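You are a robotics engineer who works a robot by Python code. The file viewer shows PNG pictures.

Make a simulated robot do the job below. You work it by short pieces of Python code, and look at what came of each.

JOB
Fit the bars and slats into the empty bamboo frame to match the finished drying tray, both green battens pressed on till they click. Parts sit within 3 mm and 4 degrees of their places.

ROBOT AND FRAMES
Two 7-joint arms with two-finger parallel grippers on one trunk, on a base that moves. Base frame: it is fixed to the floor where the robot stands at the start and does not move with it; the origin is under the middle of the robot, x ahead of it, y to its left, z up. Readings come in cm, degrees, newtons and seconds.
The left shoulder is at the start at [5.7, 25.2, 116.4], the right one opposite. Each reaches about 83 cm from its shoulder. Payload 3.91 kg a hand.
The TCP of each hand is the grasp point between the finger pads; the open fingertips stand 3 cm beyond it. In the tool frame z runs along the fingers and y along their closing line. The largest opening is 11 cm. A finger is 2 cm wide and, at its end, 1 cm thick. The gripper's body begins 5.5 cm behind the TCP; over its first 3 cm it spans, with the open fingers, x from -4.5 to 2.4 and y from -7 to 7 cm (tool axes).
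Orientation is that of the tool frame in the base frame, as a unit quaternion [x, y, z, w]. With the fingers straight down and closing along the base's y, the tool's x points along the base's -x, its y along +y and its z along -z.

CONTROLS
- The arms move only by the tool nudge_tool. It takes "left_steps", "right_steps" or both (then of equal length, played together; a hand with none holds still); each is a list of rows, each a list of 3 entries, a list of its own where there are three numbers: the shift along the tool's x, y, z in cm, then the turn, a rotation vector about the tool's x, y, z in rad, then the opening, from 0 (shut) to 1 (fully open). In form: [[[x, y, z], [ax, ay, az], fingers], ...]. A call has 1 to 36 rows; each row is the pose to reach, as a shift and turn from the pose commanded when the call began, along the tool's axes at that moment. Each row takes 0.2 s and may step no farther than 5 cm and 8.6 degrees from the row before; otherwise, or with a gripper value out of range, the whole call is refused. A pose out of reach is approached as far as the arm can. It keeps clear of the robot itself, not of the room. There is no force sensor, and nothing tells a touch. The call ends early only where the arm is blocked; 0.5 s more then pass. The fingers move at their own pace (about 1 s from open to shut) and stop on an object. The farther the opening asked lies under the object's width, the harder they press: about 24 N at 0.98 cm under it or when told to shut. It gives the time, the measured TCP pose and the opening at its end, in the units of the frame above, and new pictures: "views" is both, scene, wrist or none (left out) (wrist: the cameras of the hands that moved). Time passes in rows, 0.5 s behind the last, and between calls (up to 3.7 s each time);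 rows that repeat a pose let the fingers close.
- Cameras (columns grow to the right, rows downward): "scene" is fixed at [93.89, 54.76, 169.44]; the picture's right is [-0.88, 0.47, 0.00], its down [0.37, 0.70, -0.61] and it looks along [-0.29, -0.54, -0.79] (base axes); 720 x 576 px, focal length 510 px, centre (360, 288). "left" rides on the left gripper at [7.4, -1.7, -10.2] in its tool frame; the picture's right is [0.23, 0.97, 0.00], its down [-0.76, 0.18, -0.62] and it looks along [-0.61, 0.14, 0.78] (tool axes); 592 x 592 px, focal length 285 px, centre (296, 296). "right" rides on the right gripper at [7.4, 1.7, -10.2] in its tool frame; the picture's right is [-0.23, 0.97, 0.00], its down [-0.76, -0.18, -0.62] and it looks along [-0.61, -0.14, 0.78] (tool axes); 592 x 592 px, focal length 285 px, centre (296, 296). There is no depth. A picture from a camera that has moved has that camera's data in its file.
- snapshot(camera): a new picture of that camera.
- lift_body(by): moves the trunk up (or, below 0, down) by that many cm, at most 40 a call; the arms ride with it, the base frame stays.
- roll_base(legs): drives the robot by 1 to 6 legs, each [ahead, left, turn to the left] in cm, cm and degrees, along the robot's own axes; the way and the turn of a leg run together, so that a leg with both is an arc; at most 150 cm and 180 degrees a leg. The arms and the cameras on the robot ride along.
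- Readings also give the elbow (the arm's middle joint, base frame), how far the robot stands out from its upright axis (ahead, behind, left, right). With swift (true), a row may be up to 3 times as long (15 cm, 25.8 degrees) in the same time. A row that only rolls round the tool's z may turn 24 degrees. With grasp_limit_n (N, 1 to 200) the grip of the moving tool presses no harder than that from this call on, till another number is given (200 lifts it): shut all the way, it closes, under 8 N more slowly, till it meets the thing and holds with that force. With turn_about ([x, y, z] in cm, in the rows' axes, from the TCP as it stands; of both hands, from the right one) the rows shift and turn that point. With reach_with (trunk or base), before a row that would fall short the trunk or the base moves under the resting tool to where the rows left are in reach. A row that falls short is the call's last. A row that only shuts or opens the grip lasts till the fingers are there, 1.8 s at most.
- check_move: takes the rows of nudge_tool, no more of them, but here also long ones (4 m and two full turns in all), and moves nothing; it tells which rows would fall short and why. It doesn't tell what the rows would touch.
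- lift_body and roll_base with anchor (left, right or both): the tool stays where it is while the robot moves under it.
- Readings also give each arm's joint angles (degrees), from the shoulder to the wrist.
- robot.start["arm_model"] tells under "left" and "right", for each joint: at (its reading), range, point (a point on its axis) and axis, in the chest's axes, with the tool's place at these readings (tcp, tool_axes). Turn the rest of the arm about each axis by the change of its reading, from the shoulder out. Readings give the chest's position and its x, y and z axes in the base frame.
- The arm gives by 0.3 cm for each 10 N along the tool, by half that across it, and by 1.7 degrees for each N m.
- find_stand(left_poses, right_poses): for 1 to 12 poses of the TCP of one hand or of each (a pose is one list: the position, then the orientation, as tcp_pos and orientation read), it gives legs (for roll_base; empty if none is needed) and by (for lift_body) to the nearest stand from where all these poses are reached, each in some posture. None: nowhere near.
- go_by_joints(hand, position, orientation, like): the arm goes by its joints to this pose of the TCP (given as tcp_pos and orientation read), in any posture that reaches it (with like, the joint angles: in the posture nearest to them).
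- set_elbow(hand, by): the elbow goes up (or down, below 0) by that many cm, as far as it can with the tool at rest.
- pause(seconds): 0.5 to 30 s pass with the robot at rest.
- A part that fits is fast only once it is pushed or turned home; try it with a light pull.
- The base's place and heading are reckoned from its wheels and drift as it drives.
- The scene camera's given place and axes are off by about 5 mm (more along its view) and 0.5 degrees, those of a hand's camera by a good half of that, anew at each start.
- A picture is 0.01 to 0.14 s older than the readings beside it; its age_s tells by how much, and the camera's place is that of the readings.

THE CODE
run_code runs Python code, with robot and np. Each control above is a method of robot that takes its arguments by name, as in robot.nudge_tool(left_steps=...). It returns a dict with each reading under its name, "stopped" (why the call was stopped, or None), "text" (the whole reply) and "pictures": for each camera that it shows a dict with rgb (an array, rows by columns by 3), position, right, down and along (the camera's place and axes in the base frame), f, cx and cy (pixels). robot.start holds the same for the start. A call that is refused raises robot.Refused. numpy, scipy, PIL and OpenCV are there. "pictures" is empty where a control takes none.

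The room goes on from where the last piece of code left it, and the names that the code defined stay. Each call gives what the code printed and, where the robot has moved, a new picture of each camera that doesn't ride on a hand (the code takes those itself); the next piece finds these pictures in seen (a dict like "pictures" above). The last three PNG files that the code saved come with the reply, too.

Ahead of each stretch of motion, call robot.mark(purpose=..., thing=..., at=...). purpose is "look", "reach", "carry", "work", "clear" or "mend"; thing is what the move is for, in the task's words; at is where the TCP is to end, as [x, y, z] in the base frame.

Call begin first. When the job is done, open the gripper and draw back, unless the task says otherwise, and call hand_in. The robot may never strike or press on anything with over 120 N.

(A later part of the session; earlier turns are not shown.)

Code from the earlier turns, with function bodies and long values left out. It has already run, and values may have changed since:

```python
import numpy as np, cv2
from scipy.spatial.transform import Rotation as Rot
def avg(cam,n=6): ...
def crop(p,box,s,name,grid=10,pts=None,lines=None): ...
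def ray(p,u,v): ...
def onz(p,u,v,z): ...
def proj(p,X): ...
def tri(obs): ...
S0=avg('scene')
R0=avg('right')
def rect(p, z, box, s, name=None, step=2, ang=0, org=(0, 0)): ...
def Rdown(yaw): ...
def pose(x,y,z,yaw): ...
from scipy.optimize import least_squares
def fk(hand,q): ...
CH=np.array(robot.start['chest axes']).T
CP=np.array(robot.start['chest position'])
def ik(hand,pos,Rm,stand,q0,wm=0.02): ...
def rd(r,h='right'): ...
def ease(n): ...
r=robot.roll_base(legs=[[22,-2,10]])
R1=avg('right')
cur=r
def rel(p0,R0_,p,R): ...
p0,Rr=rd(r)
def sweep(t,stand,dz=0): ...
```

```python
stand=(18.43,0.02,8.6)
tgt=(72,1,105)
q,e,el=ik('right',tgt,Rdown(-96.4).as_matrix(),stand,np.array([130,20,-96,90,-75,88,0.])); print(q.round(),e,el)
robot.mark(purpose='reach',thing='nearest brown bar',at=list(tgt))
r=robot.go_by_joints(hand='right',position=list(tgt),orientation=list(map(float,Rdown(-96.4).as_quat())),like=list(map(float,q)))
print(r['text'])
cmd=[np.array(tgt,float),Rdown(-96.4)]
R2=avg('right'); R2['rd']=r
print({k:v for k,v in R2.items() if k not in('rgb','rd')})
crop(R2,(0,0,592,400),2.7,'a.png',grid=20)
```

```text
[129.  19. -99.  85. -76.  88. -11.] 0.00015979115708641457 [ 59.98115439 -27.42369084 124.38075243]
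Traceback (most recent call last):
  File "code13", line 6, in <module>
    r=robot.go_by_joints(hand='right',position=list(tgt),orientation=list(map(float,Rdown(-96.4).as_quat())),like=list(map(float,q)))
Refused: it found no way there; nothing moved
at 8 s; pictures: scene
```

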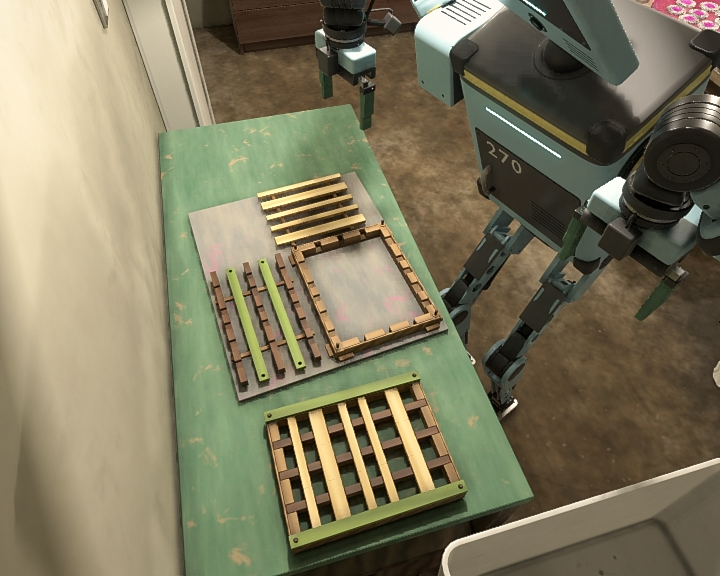

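```python
Cc=np.array(cur['chest axes']).T; cc=np.array(cur['chest position'])
qa=np.array(cur['right_joint angles'])
def path(qa,qb,pr=False):
    P=np.array([cc+Cc@fk('right',qa+(qb-qa)*s)[0] for s in np.linspace(0,1,21)])
    a,b=P[0],P[-1]; d=b-a; t=np.clip((P-a)@d/max(d@d,1e-9),0,1)
    dev=np.linalg.norm(P-a-t[:,None]*d,axis=1).max()
    if pr: print(P[::2].round())
    return dev,min(a[2],b[2])-P[:,2].min()
print(path(qa,q,True))
for tg in [(66,-8,108,-96.4),(62,-12,108,-96.4),(58,-20,108,-60),(58,-25,108,-30),(56,-28,108,-6.4),(60,-30,105,-6.4),(60,-20,105,-6.4),(55,-20,105,-6.4),(60,-35,105,-6.4)]:
    for o in sweep(tg,stand)[::2]:
        print(tg,o[0],o[1],o[2],np.round(path(qa,o[1]),1))
```

```text
[[ 57. -19. 118.]
 [ 60. -27. 120.]
 [ 62. -33. 119.]
 [ 63. -36. 116.]
 [ 66. -36. 111.]
 [ 68. -31. 108.]
 [ 71. -25. 105.]
 [ 72. -17. 104.]
 [ 72.  -9. 104.]
 [ 72.  -3. 104.]
 [ 72.   1. 105.]]
(np.float64(19.549906942971123), np.float64(1.3339726094656044))
(66, -8, 108, -96.4) 130 [ 144.   35. -109.  107.  -67.   82.   -9.] 0.0 [15.6  0.4]
(66, -8, 108, -96.4) 120 [120.  37. -79. 107. -81. 102.  -3.] 0.0 [17.3  1.4]
(66, -8, 108, -96.4) 110 [ 98.  28. -51. 107. -95. 124.  -2.] 0.0 [19.1  3.2]
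(66, -8, 108, -96.4) 100 [  80.    1.  -19.  107. -138.  155.  -26.] 0.0 [24.6  7.4]
(62, -12, 108, -96.4) 130 [ 148.   44. -110.  119.  -67.   82.   -6.] 0.0 [14.6  0.1]
(62, -12, 108, -96.4) 120 [121.  45. -78. 119. -78. 102.   0.] 0.0 [15.8  0.8]
(62, -12, 108, -96.4) 110 [ 97.  36. -49. 119. -88. 123.   3.] 0.0 [17.   2.2]
(62, -12, 108, -96.4) 100 [  79.   13.  -22.  119. -109.  153.   -3.] 0.0 [20.2  4.9]
(58, -20, 108, -60) 130 [ 161.   58. -123.  131.  -66.   82.  -47.] 0.0 [14.3  0.2]
(58, -20, 108, -60) 120 [123.  62. -79. 131. -74. 102. -40.] 0.0 [14.6  0.3]
(58, -20, 108, -60) 110 [ 92.  51. -41. 131. -80. 123. -35.] 0.0 [14.4  0.9]
(58, -20, 108, -60) 100 [ 75.  27. -15. 131. -88. 151. -31.] 0.0 [15.7  2.1]
(58, -25, 108, -30) 130 [ 176.   64. -139.  131.  -66.   82.  -87.] 0.0 [12.6  0.6]
(58, -25, 108, -30) 120 [128.  71. -83. 131. -74. 102. -80.] 0.0 [12.5  0.4]
(58, -25, 108, -30) 110 [ 86.  60. -33. 131. -80. 123. -74.] 0.0 [11.2  0.3]
(58, -25, 108, -30) 100 [ 72.  34.  -8. 131. -87. 151. -69.] 0.0 [12.4  1.1]
(56, -28, 108, -6.4) 130 [ 192.   67. -155.  134.  -66.   82. -115.] 0.0 [11.1  0.8]
(56, -28, 108, -6.4) 120 [ 135.   78.  -90.  134.  -72.  101. -107.] 0.0 [11.2  0.2]
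(56, -28, 108, -6.4) 110 [  78.   66.  -24.  134.  -77.  122. -101.] 0.0 [8.9 0. ]
(56, -28, 108, -6.4) 100 [ 68.  40.  -2. 134. -81. 151. -93.] 0.0 [9.5 0.4]
(60, -30, 105, -6.4) 130 [ 316.  100. -279.  129.  -79.   97. -116.] 2.39 [20.6  1.6]
(60, -30, 105, -6.4) 120 [ 309.  100. -271.  129.  -80.   98. -116.] 2.12 [20.7  1.8]
(60, -30, 105, -6.4) 110 [ 302.  100. -264.  129.  -80.   99. -116.] 2.26 [20.7  1.8]
(60, -30, 105, -6.4) 100 [ 295.  100. -256.  129.  -81.  100. -116.] 2.77 [20.6  2. ]
(60, -20, 105, -6.4) 130 [ 160.   56. -128.  128.  -70.   77. -103.] 0.0 [14.7  0.2]
(60, -20, 105, -6.4) 120 [125.  62. -87. 128. -79.  96. -98.] 0.0 [15.6  0.1]
(60, -20, 105, -6.4) 110 [ 91.  54. -47. 128. -86. 117. -95.] 0.0 [15.3  0.4]
(60, -20, 105, -6.4) 100 [ 73.  34. -21. 128. -97. 142. -96.] 0.0 [16.5  1.4]
(55, -20, 105, -6.4) 130 [ 164.   59. -129.  138.  -70.   77.  -96.] 0.0 [13.9  0. ]
(55, -20, 105, -6.4) 120 [125.  64. -85. 138. -76.  96. -90.] 0.0 [14.2  0. ]
(55, -20, 105, -6.4) 110 [ 90.  56. -45. 138. -81. 116. -86.] 0.0 [13.6  0.2]
(55, -20, 105, -6.4) 100 [ 72.  36. -20. 138. -86. 141. -82.] 0.0 [14.3  1. ]
(60, -35, 105, -6.4) 130 [ 329.   94. -291.  125.  -80.   99. -125.] 1.46 [17.4  1.6]
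(60, -35, 105, -6.4) 120 [ 312.   94. -274.  125.  -81.  100. -125.] 0.87 [17.6  1.6]
(60, -35, 105, -6.4) 110 [ 294.   94. -256.  125.  -82.  101. -125.] 1.13 [17.6  1.6]
(60, -35, 105, -6.4) 100 [ 279.   94. -239.  125.  -82.  103. -125.] 1.91 [17.  2.]
at 8 s; pictures: none, as the robot has not moved
```

```python
def RL(yaw,lean=0): return Rdown(yaw)*Rot.from_euler('y',lean,degrees=True)
tgt=(67,-3,104); Rt=RL(-96.4,16)
q,e,el=ik('right',tgt,Rt.as_matrix(),stand,np.array([130,20,-96,90,-75,88,0.])); print(q.round(),e,el,path(qa,q))
robot.mark(purpose='reach',thing='nearest brown bar',at=list(tgt))
r=robot.go_by_joints(hand='right',position=list(tgt),orientation=list(map(float,Rt.as_quat())),like=list(map(float,q)))
print(r['text'])
cmd=[np.array(tgt,float),Rt]
R2=avg('right'); R2['rd']=r
print({k:v for k,v in R2.items() if k not in('rgb','rd')})
crop(R2,(0,0,592,400),2.7,'a.png',grid=20)
```

```text
[120.  38. -88. 109. -82.  78.  -4.] 8.314404949468545e-05 [ 57.98207709 -37.77241672 119.61636616] (np.float64(16.96139754527773), np.float64(0.0))
clock: 12.5
left_tcp_pos: [46.88, 33.83, 120.35]
left_orientation: [-0.074, 0.997, 0.0, -0.001]
left_gripper_width: 11.02
left_joint angles: [143.9, 64.5, -78.8, 122.8, -56.0, 113.4, -113.1]
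left_elbow: [30.46, 55.73, 125.59]
right_tcp_pos: [66.94, -2.96, 103.93]
right_orientation: [0.737, 0.661, 0.103, -0.093]
right_gripper_width: 10.97
right_joint angles: [117.7, 37.2, -84.9, 108.6, -83.7, 80.1, -3.4]
right_elbow: [58.19, -37.64, 118.87]
trunk travel left (down, up): [-42.6, 8.8]
robot x, y, heading: [18.43, 0.02, 8.6]
stands out: [54.6, 28.0, 60.9, 49.4]
chest position: [22.34, 0.25, 117.44]
chest axes: [[0.9045, 0.1348, -0.4046], [-0.1474, 0.9891, 0.0], [0.4002, 0.0597, 0.9145]]
{'position': array([ 69.18,   1.06, 115.9 ]), 'right': array([ 0.9436, -0.325 , -0.0637]), 'down': array([-0.2764, -0.8787,  0.3892]), 'along': array([-0.1825, -0.3495, -0.919 ]), 'f': 285.1, 'cx': 296.0, 'cy': 296.0, 'age_s': 0.024}
at 13 s; pictures: scene, a.png
```

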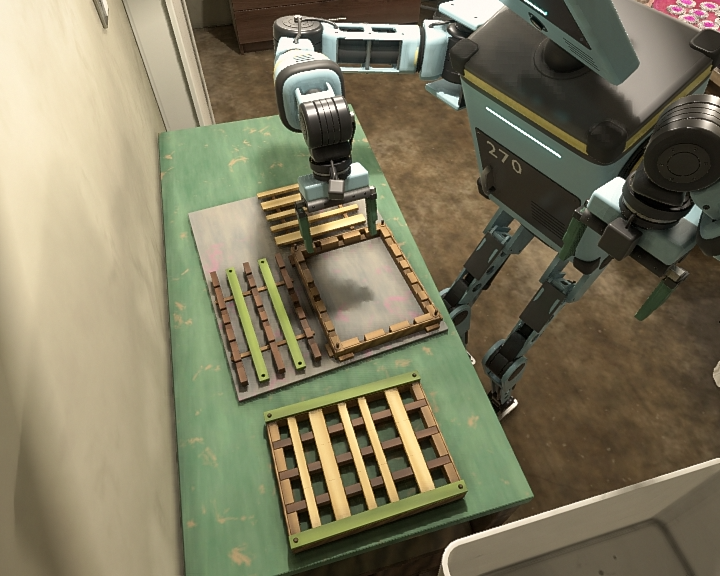

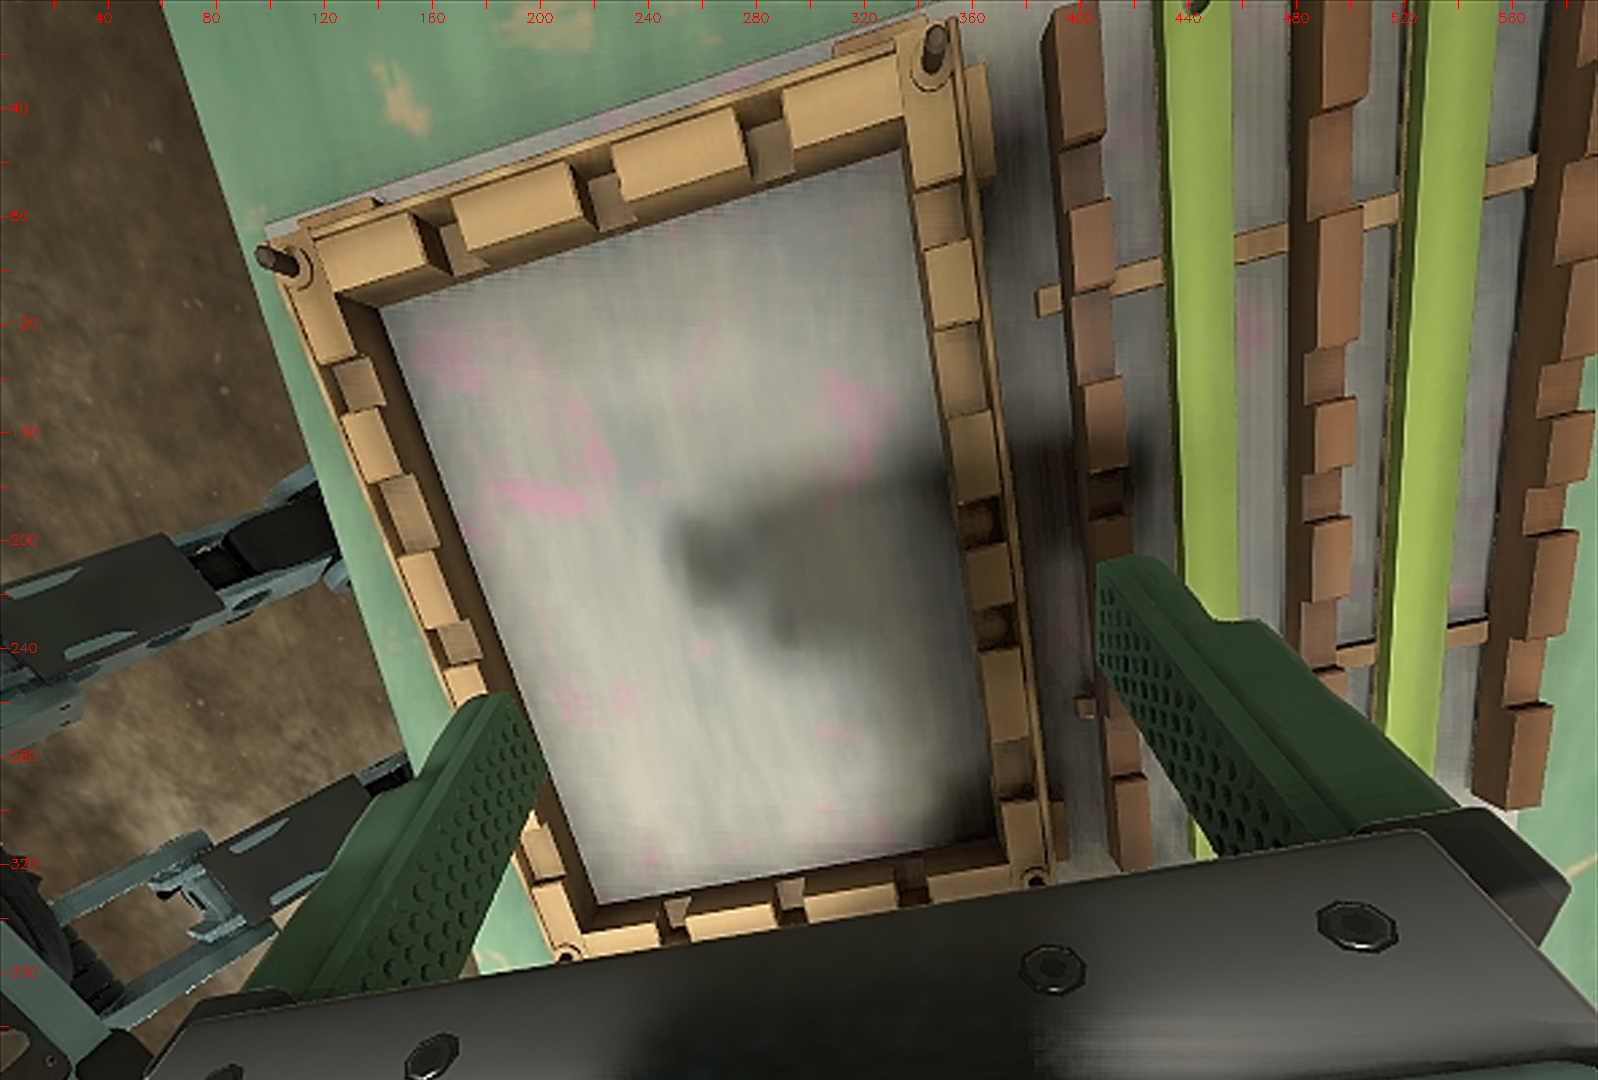

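```python
crop(R2,(85,0,405,170),5,'a.png',grid=10)
crop(R2,(370,0,592,340),4.5,'b.png',grid=10)
for a in [((S0,382.5,220.7),(R1,341.5,80.5)),((R2,98,95),(R1,580,87)),((R2,347.5,13),(R1,494.5,249))]: print(tri(a))
im1=rect(R2,87.7,(-13,32,-17,17),32,'c.png',step=2,ang=-6.2,org=(62.8,-2))
```

```text
(array([ 51.50997795, -13.86695191,  89.52011644]), [array([0.6, 0. ]), array([-0.6,  1.4])])
(array([54.16733028, 12.63773762, 89.07770875]), [array([-0.1, -0.1]), array([-0.1,  0.1])])
(array([74.61278528, 10.6326764 , 88.69040091]), [array([0.2, 0.2]), array([ 0.1, -0.1])])
at 13 s; pictures: a.png, b.png, c.png
```

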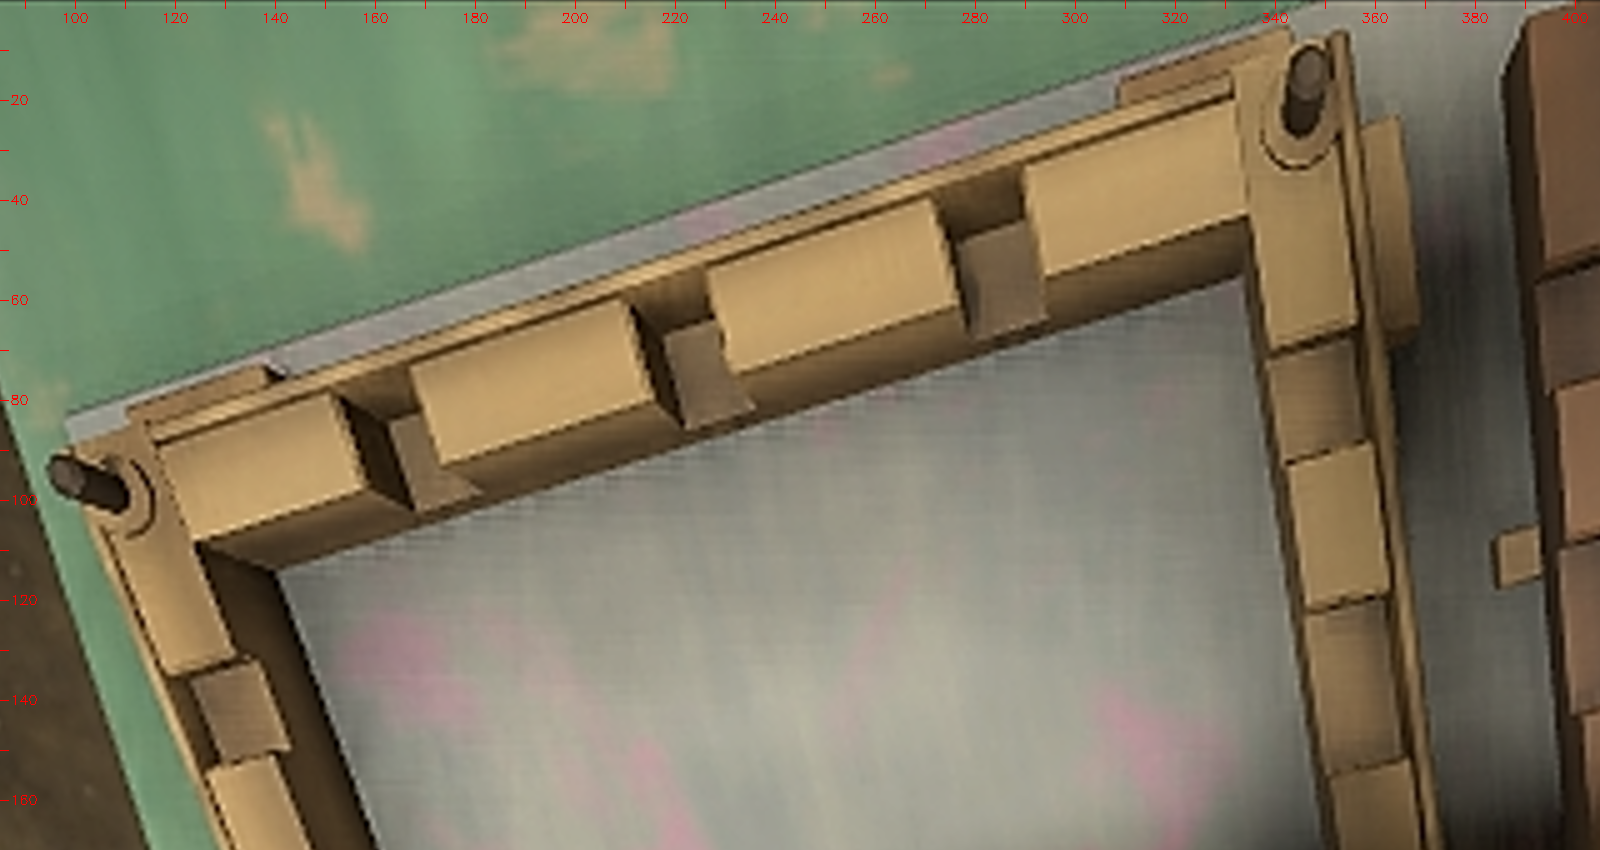

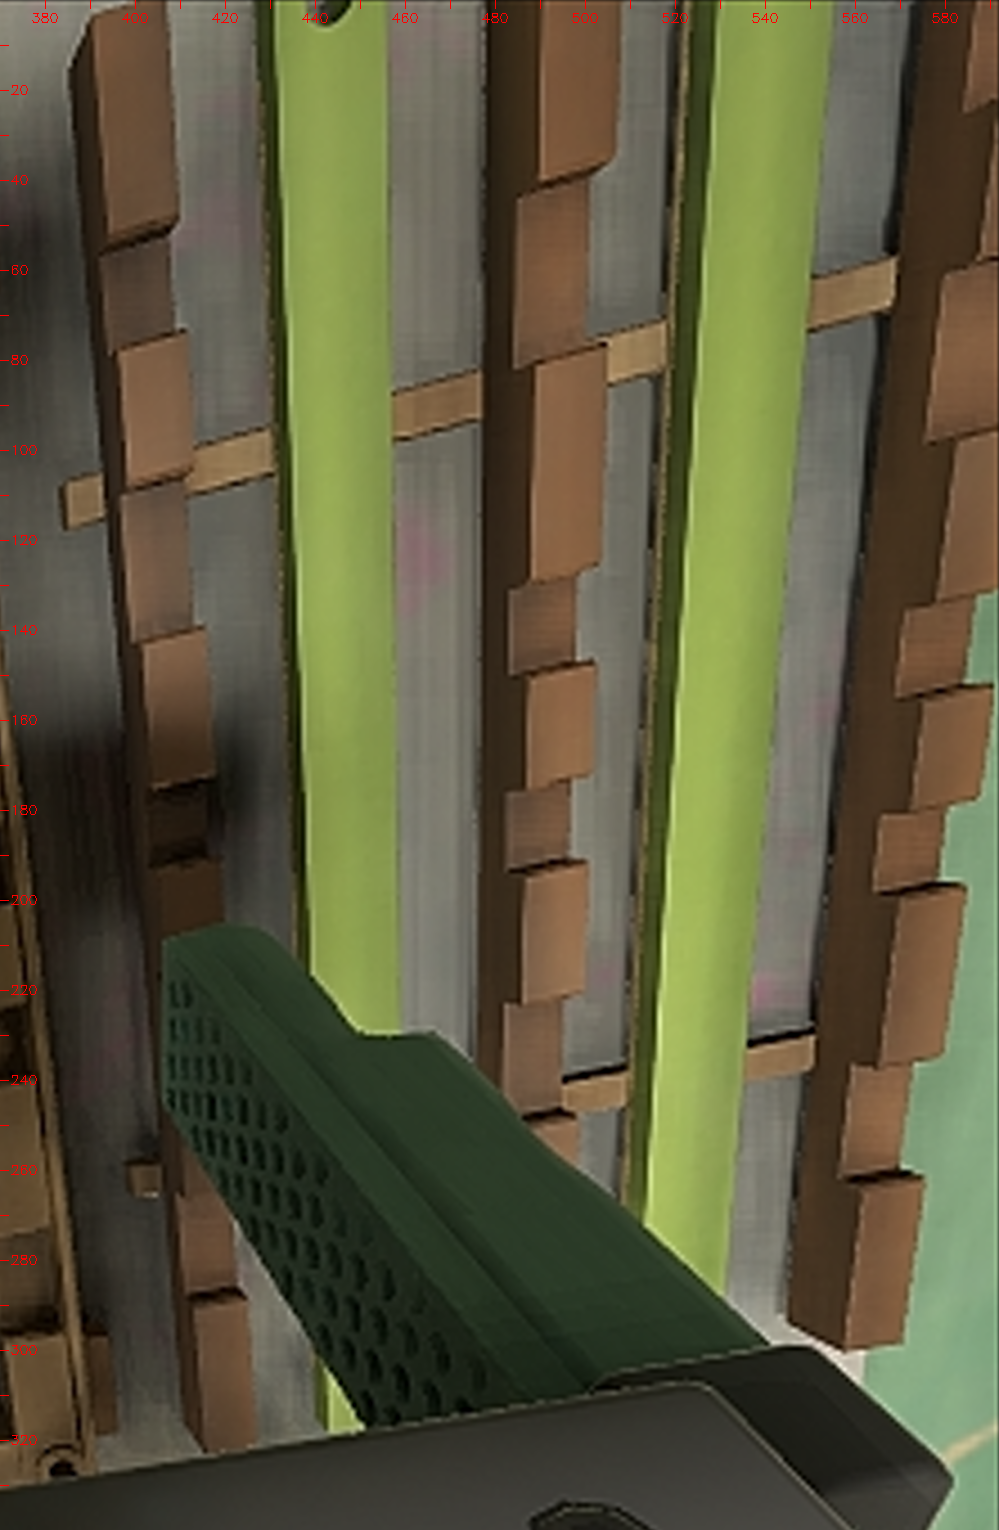

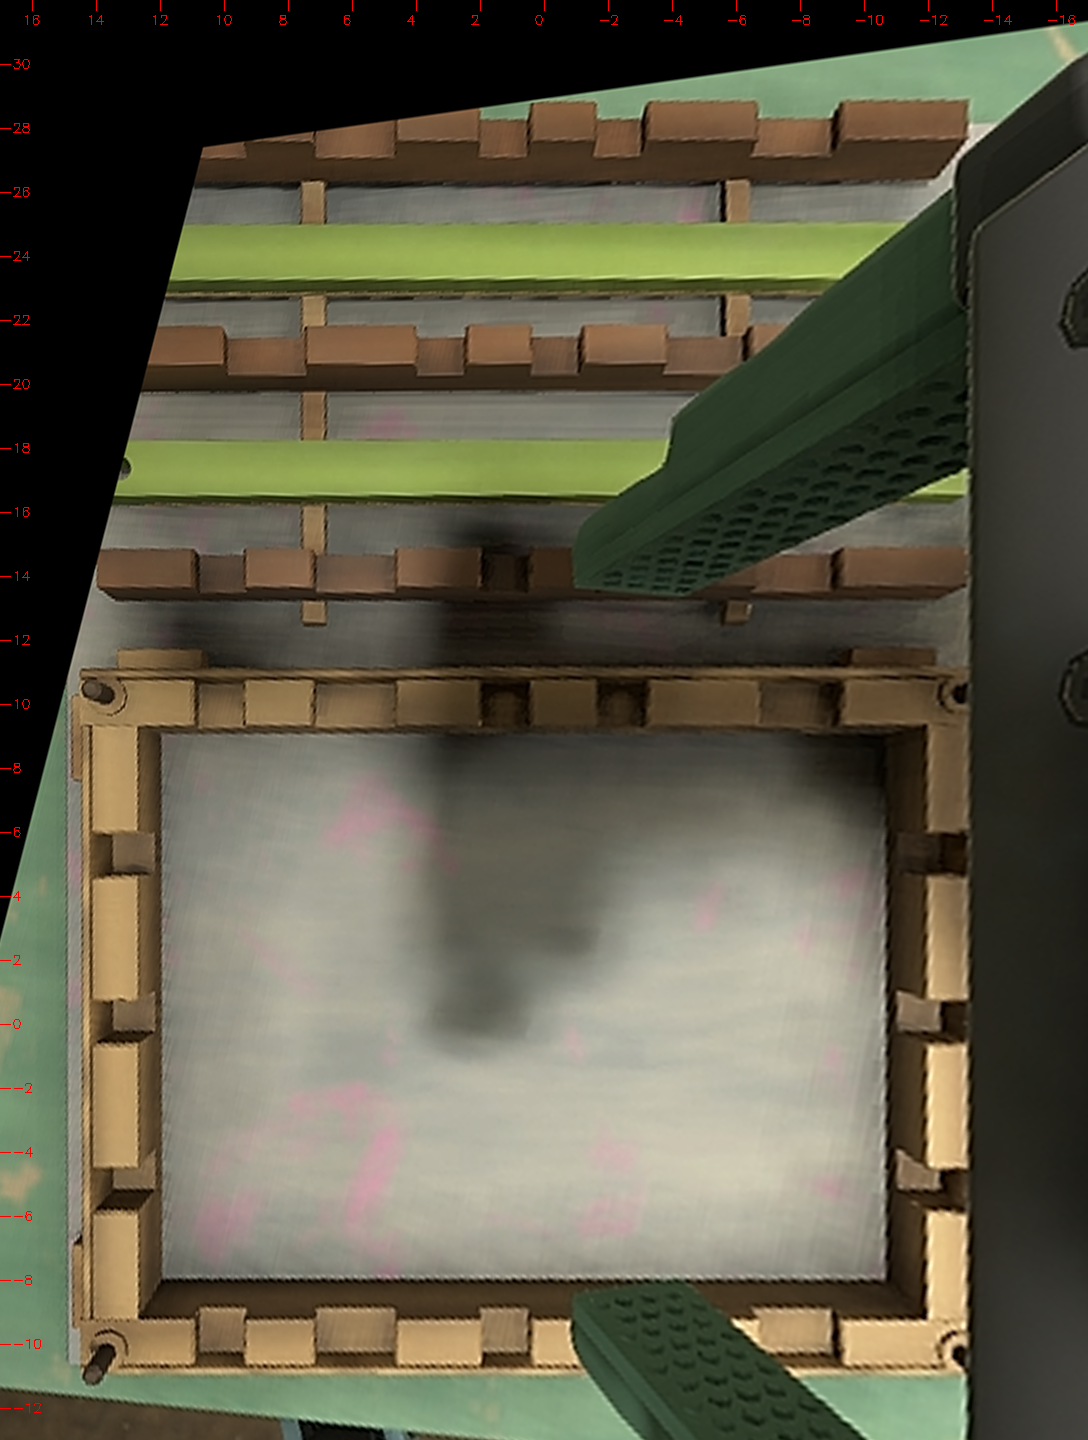

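```python
import time
from scipy.ndimage import map_coordinates, gaussian_filter
# ---------- model ----------
P=dict(ui=9.25,vi=12.25,uo=10.62,vo=13.66,lip=0.3,liph=0.1,H=2.4,ds=0.6,db=1.6,bp=5.18,bnw=1.36,
 s0=9.68,s1=5.52,s2=0.85,s3=-2.75,s4=-8.24,nn=1.55,nw=2.56,
 bl=13.5,bw=1.2,bh=1.6,bds=0.6,bnn=1.55,bnw2=2.56, sl=10.5,sn=1.4,sw=2.4,st=0.6, tl=13.9,tw=1.8,tt=0.7, pu=9.95,pv=12.95,ph=1.6)
def setpose(n,x,y,z,yaw,rx=0,ry=0):
    for k,v in zip(('x','y','z','a','rx','ry'),(x,y,z,yaw,rx,ry)): P[n+'.'+k]=float(v)
def loc2w(u,v,org=(62.8,-2),ang=-6.2):
    c,s=np.cos(np.radians(ang)),np.sin(np.radians(ang)); return org[0]+c*u-s*v,org[1]+s*u+c*v
setpose('F',*loc2w(0.08,0.35),87.7,-6.2)
setpose('A',*loc2w(14.24,0.36),87.7,-6.2); setpose('B',*loc2w(21.2,0.36),87.7,173.8); setpose('C',*loc2w(28.2,0.36),87.7,-6.2)
setpose('G1',*loc2w(17.6,0.36),86.9,-6.2); setpose('G2',*loc2w(24.5,0.36),86.9,-6.2)
SW=['n','w','n','n','w']
for n,(a,b) in dict(W1=((296,104),(293,254.7)),N1=((263.2,102.5),(269,254.3)),N2=((232.5,101.7),(246,253.8)),W2=((198.2,100.7),(221.5,253.4)),N3=((164.8,99.3),(197.3,252.8))).items():
    a=onz(R1,*a,86.7);b=onz(R1,*b,86.7); m=(a+b)/2
    setpose(n,*m,np.degrees(np.arctan2(*(b-a)[[1,0]]))); print(n,m,np.linalg.norm(b-a),P[n+'.a'])
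def notches(P,n,w): return sorted([(P['s%d'%i]-(w if SW[i]=='w' else n)/2,P['s%d'%i]+(w if SW[i]=='w' else n)/2) for i in range(5)])
def teeth(lo,hi,ns):
    e=[lo]+[x for n in ns for x in n]+[hi]; return [(e[i],e[i+1]) for i in range(0,len(e),2)]
def boxes(P,n):
    B=[]
    if n=='F':
        for s in (-1,1):
            u=sorted((s*P['ui'],s*P['uo'])); v=sorted((s*P['vi'],s*P['vo']))
            B.append([*u,-P['vo'],P['vo'],-P['H'],-P['ds']])
            for t in teeth(-P['vo'],P['vo'],notches(P,P['nn'],P['nw'])): B.append([*u,*t,-P['ds'],0])
            B.append([-P['ui'],P['ui'],*v,-P['H'],-P['db']])
            for t in teeth(-P['ui'],P['ui'],[(k*P['bp']-P['bnw']/2,k*P['bp']+P['bnw']/2) for k in(-1,0,1)]): B.append([*t,*v,-P['db'],0])
            B.append([*sorted((s*P['uo'],s*(P['uo']+P['lip']))),-P['vo']-P['lip'],P['vo']+P['lip'],-P['H'],P['liph']])
            B.append([-P['uo'],P['uo'],*sorted((s*P['vo'],s*(P['vo']+P['lip']))),-P['H'],P['liph']])
    elif n in 'ABC':
        h=P['bw']/2
        B.append([-h,h,-P['bl'],P['bl'],-P['bh'],-P['bds']])
        for t in teeth(-P['bl'],P['bl'],notches(P,P['bnn'],P['bnw2'])): B.append([-h,h,*t,-P['bds'],0])
    elif n[0]=='G': B.append([-P['tw']/2,P['tw']/2,-P['tl'],P['tl'],-P['tt'],0])
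    else:
        w=P['sw'] if n[0]=='W' else P['sn']; B.append([-P['sl'],P['sl'],-w/2,w/2,-P['st'],0])
    return np.array(B).reshape(-1,3,2)
def ppose(P,n):
    return np.array([P[n+'.x'],P[n+'.y'],P[n+'.z']]),Rot.from_euler('xyz',[P[n+'.rx'],P[n+'.ry'],P[n+'.a']],degrees=True).as_matrix()
PARTS=['F','A','B','C','G1','G2','W1','N1','N2','W2','N3']
# ---------- cameras ----------
RC=np.array([[-0.23,0.97,0],[-0.76,-0.18,-0.62],[-0.61,-0.14,0.78]]).T
def camR(p):
    M=np.array([p['right'],p['down'],p['along']]).T; U,_,Vt=np.linalg.svd(M); return U@Vt
RC=Rot.from_quat(R2['rd']['right_orientation']).as_matrix().T@camR(R2); print(RC.T)
TC=np.array([7.4,1.7,-10.2])
for k in('x','y','z','rx','ry','rz'): P['m.'+k]=0.
V={}
def addview(name,p,hand=True,w=None,parts=None):
    g=p['rgb'].astype(np.float32)
    g=np.sqrt(g+8)*16 if False else g
    V[name]=dict(p=p,hand=hand,w=w,img=g,R=camR(p),t=np.array(p['position'],float),parts=parts)
    for k in('x','y','z','rx','ry','rz'): P[name+'.'+k]=0.
def toolpose(P,name):
    v=V[name]; Rt=v['R']@RC.T; t=v['t']-Rt@TC
    d=np.array([P[name+'.'+k] for k in('x','y','z')]); rv=np.radians([P[name+'.'+k] for k in('rx','ry','rz')])
    return t+d,Rot.from_rotvec(rv).as_matrix()@Rt
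def campose(P,name):
    v=V[name]
    if not v['hand']:
        d=np.array([P[name+'.'+k] for k in('x','y','z')]); rv=np.radians([P[name+'.'+k] for k in('rx','ry','rz')])
        return v['t']+d,Rot.from_rotvec(rv).as_matrix()@v['R']
    t,Rt=toolpose(P,name)
    return t+Rt@(TC+[P['m.x'],P['m.y'],P['m.z']]),Rt@Rot.from_rotvec(np.radians([P['m.rx'],P['m.ry'],P['m.rz']])).as_matrix()@RC
def cam(P,name):
    t,R=campose(P,name); p=dict(V[name]['p']); p.update(position=t,right=R[:,0],down=R[:,1],along=R[:,2]); return p
def pr(p,t,R,X):
    Y=(X-t)@R; return np.stack([p['cx']+p['f']*Y[:,0]/Y[:,2],p['cy']+p['f']*Y[:,1]/Y[:,2]],1)
def hit(B,X,c,eps=0.03):
    d=c-X; L=np.linalg.norm(d,axis=1,keepdims=True); d=d/L; d[np.abs(d)<1e-9]=1e-9
    t0=(B[None,:,:,0]+0.004-X[:,None])/d[:,None]; t1=(B[None,:,:,1]-0.004-X[:,None])/d[:,None]
    lo=np.minimum(t0,t1).max(2); hi=np.maximum(t0,t1).min(2)
    return ((hi>np.maximum(lo,eps))&(lo<L)).any(1)
def gripboxes(w):
    h=w/2; B=[[-5,2.75,-9,9,-9,-5.0]]
    for s in(-1,1):
        B.append([-1.25,1.25,*sorted((s*(h-0.12),s*(h+1.45))),-6,3.25]); B.append([-1.35,1.35,*sorted((s*(h-0.1),s*(h+2.2))),-6,0.6])
    return np.array(B).reshape(-1,3,2)
def samples(P,n,step=0.3):
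    B=boxes(P,n); bi=[];fr=[];ax=[]
    for i,b in enumerate(B):
        for a in range(3):
            L=b[a,1]-b[a,0]
            if L<0.45: continue
            k=max(1,int((L-0.3)/step)); ts=(0.15+(np.arange(k)+.5)/k*(L-0.3))/L
            o=[j for j in range(3) if j!=a]
            for f0 in(0,1):
                for f1 in(0,1):
                    f=np.zeros((k,3)); f[:,a]=ts; f[:,o[0]]=f0; f[:,o[1]]=f1
                    fr.append(f); bi+=[i]*k; ax+=[a]*k
    bi=np.array(bi);fr=np.vstack(fr);ax=np.array(ax)
    X=B[bi,:,0]+fr*(B[bi,:,1]-B[bi,:,0]); cnt=np.zeros(len(X),int)
    e1=np.eye(3)[(ax+1)%3];e2=np.eye(3)[(ax+2)%3]
    for s1 in(-1,1):
        for s2 in(-1,1):
            Y=X+0.01*(s1*e1+s2*e2); cnt+=((Y[:,None]>B[None,:,:,0])&(Y[:,None]<B[None,:,:,1])).all(2).any(1)
    k=(cnt==1)|(cnt==3)
    return bi[k],fr[k],ax[k]
HELD={}   # (view,part)->pose name
def pn(v,n): return HELD.get((v,n),n)
def wpose(P,v,n):
    q=pn(v,n); t,R=ppose(P,q)
    if q.endswith('@'):
        tt,Rt=toolpose(P,v); return tt+Rt@t,Rt@R
    return t,R
def visible(P,v,parts=None,step=0.3):
    vw=V[v]; t,R=campose(P,v); allp=vw['parts'] or PARTS; out={}
    for n in (parts or allp):
        if n not in allp: continue
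        bi,fr,ax=samples(P,n,step); B=boxes(P,n); tp,Rp=wpose(P,v,n)
        X=(B[bi,:,0]+fr*(B[bi,:,1]-B[bi,:,0]))@Rp.T+tp
        uv=pr(vw['p'],t,R,X); Hh,Ww=vw['img'].shape[:2]
        k=(((X-t)@R[:,2])>1)&(uv[:,0]>4)&(uv[:,0]<Ww-4)&(uv[:,1]>4)&(uv[:,1]<Hh-4)
        bi,fr,ax,X=bi[k],fr[k],ax[k],X[k]; k=np.ones(len(X),bool)
        if not len(X): continue
        for m in allp:
            tm,Rm=wpose(P,v,m); k&=~hit(boxes(P,m),(X-tm)@Rm,(t-tm)@Rm)
        if vw['hand'] and vw['w'] is not None:
            tt,Rt=toolpose(P,v); k&=~hit(gripboxes(vw['w']),(X-tt)@Rt,(t-tt)@Rt,eps=-0.0)
        bi,fr,ax,X=bi[k],fr[k],ax[k],X[k]
        if not len(X): continue
        uv=pr(vw['p'],t,R,X); d=pr(vw['p'],t,R,X+0.05*Rp.T[ax])-uv; ln=np.linalg.norm(d,axis=1,keepdims=True); d/=ln
        out[n]=dict(bi=bi,fr=fr,ax=ax,uv=uv,d=d,ln=ln[:,0]/0.05)
    return out
def overlay(v,box,s,name,parts=None,M=None):
    vis=visible(P,v,parts,0.2); L=[]
    for o in vis.values(): L+=[(u-d*l*0.06,u+d*l*0.06) for u,d,l in zip(o['uv'],o['d'],o['ln'])]
    return crop(V[v]['p'],box,s,name,grid=20,lines=L)
addview('R0',R0,w=11);addview('R1',R1,w=11);addview('R2',R2,w=11);addview('S0',S0,hand=False)
overlay('R2',(85,0,592,370),3,'a.png'); overlay('R1',(140,40,592,340),3.5,'b.png'); overlay('S0',(180,150,480,420),4,'c.png')
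```

```text
W1 [ 63.76867107 -20.02420634  86.7       ] 20.990273941750516 -6.089358129742945
N1 [ 63.32690974 -23.99134945  86.7       ] 21.065235918544108 -6.197669232065711
N2 [ 62.92920785 -27.74003494  86.7       ] 21.053165138071954 -6.551825114842336
W2 [ 62.50404711 -31.81889063  86.7       ] 21.074912347211665 -6.424813861292438
N3 [ 62.04866475 -35.79422703  86.7       ] 21.100244997177413 -6.483409406401059
[[-0.22969843  0.97326179 -0.00033039]
 [-0.76172368 -0.17998485 -0.62240059]
 [-0.60581818 -0.14271277  0.78269879]]
at 13 s; pictures: a.png, b.png, c.png
```

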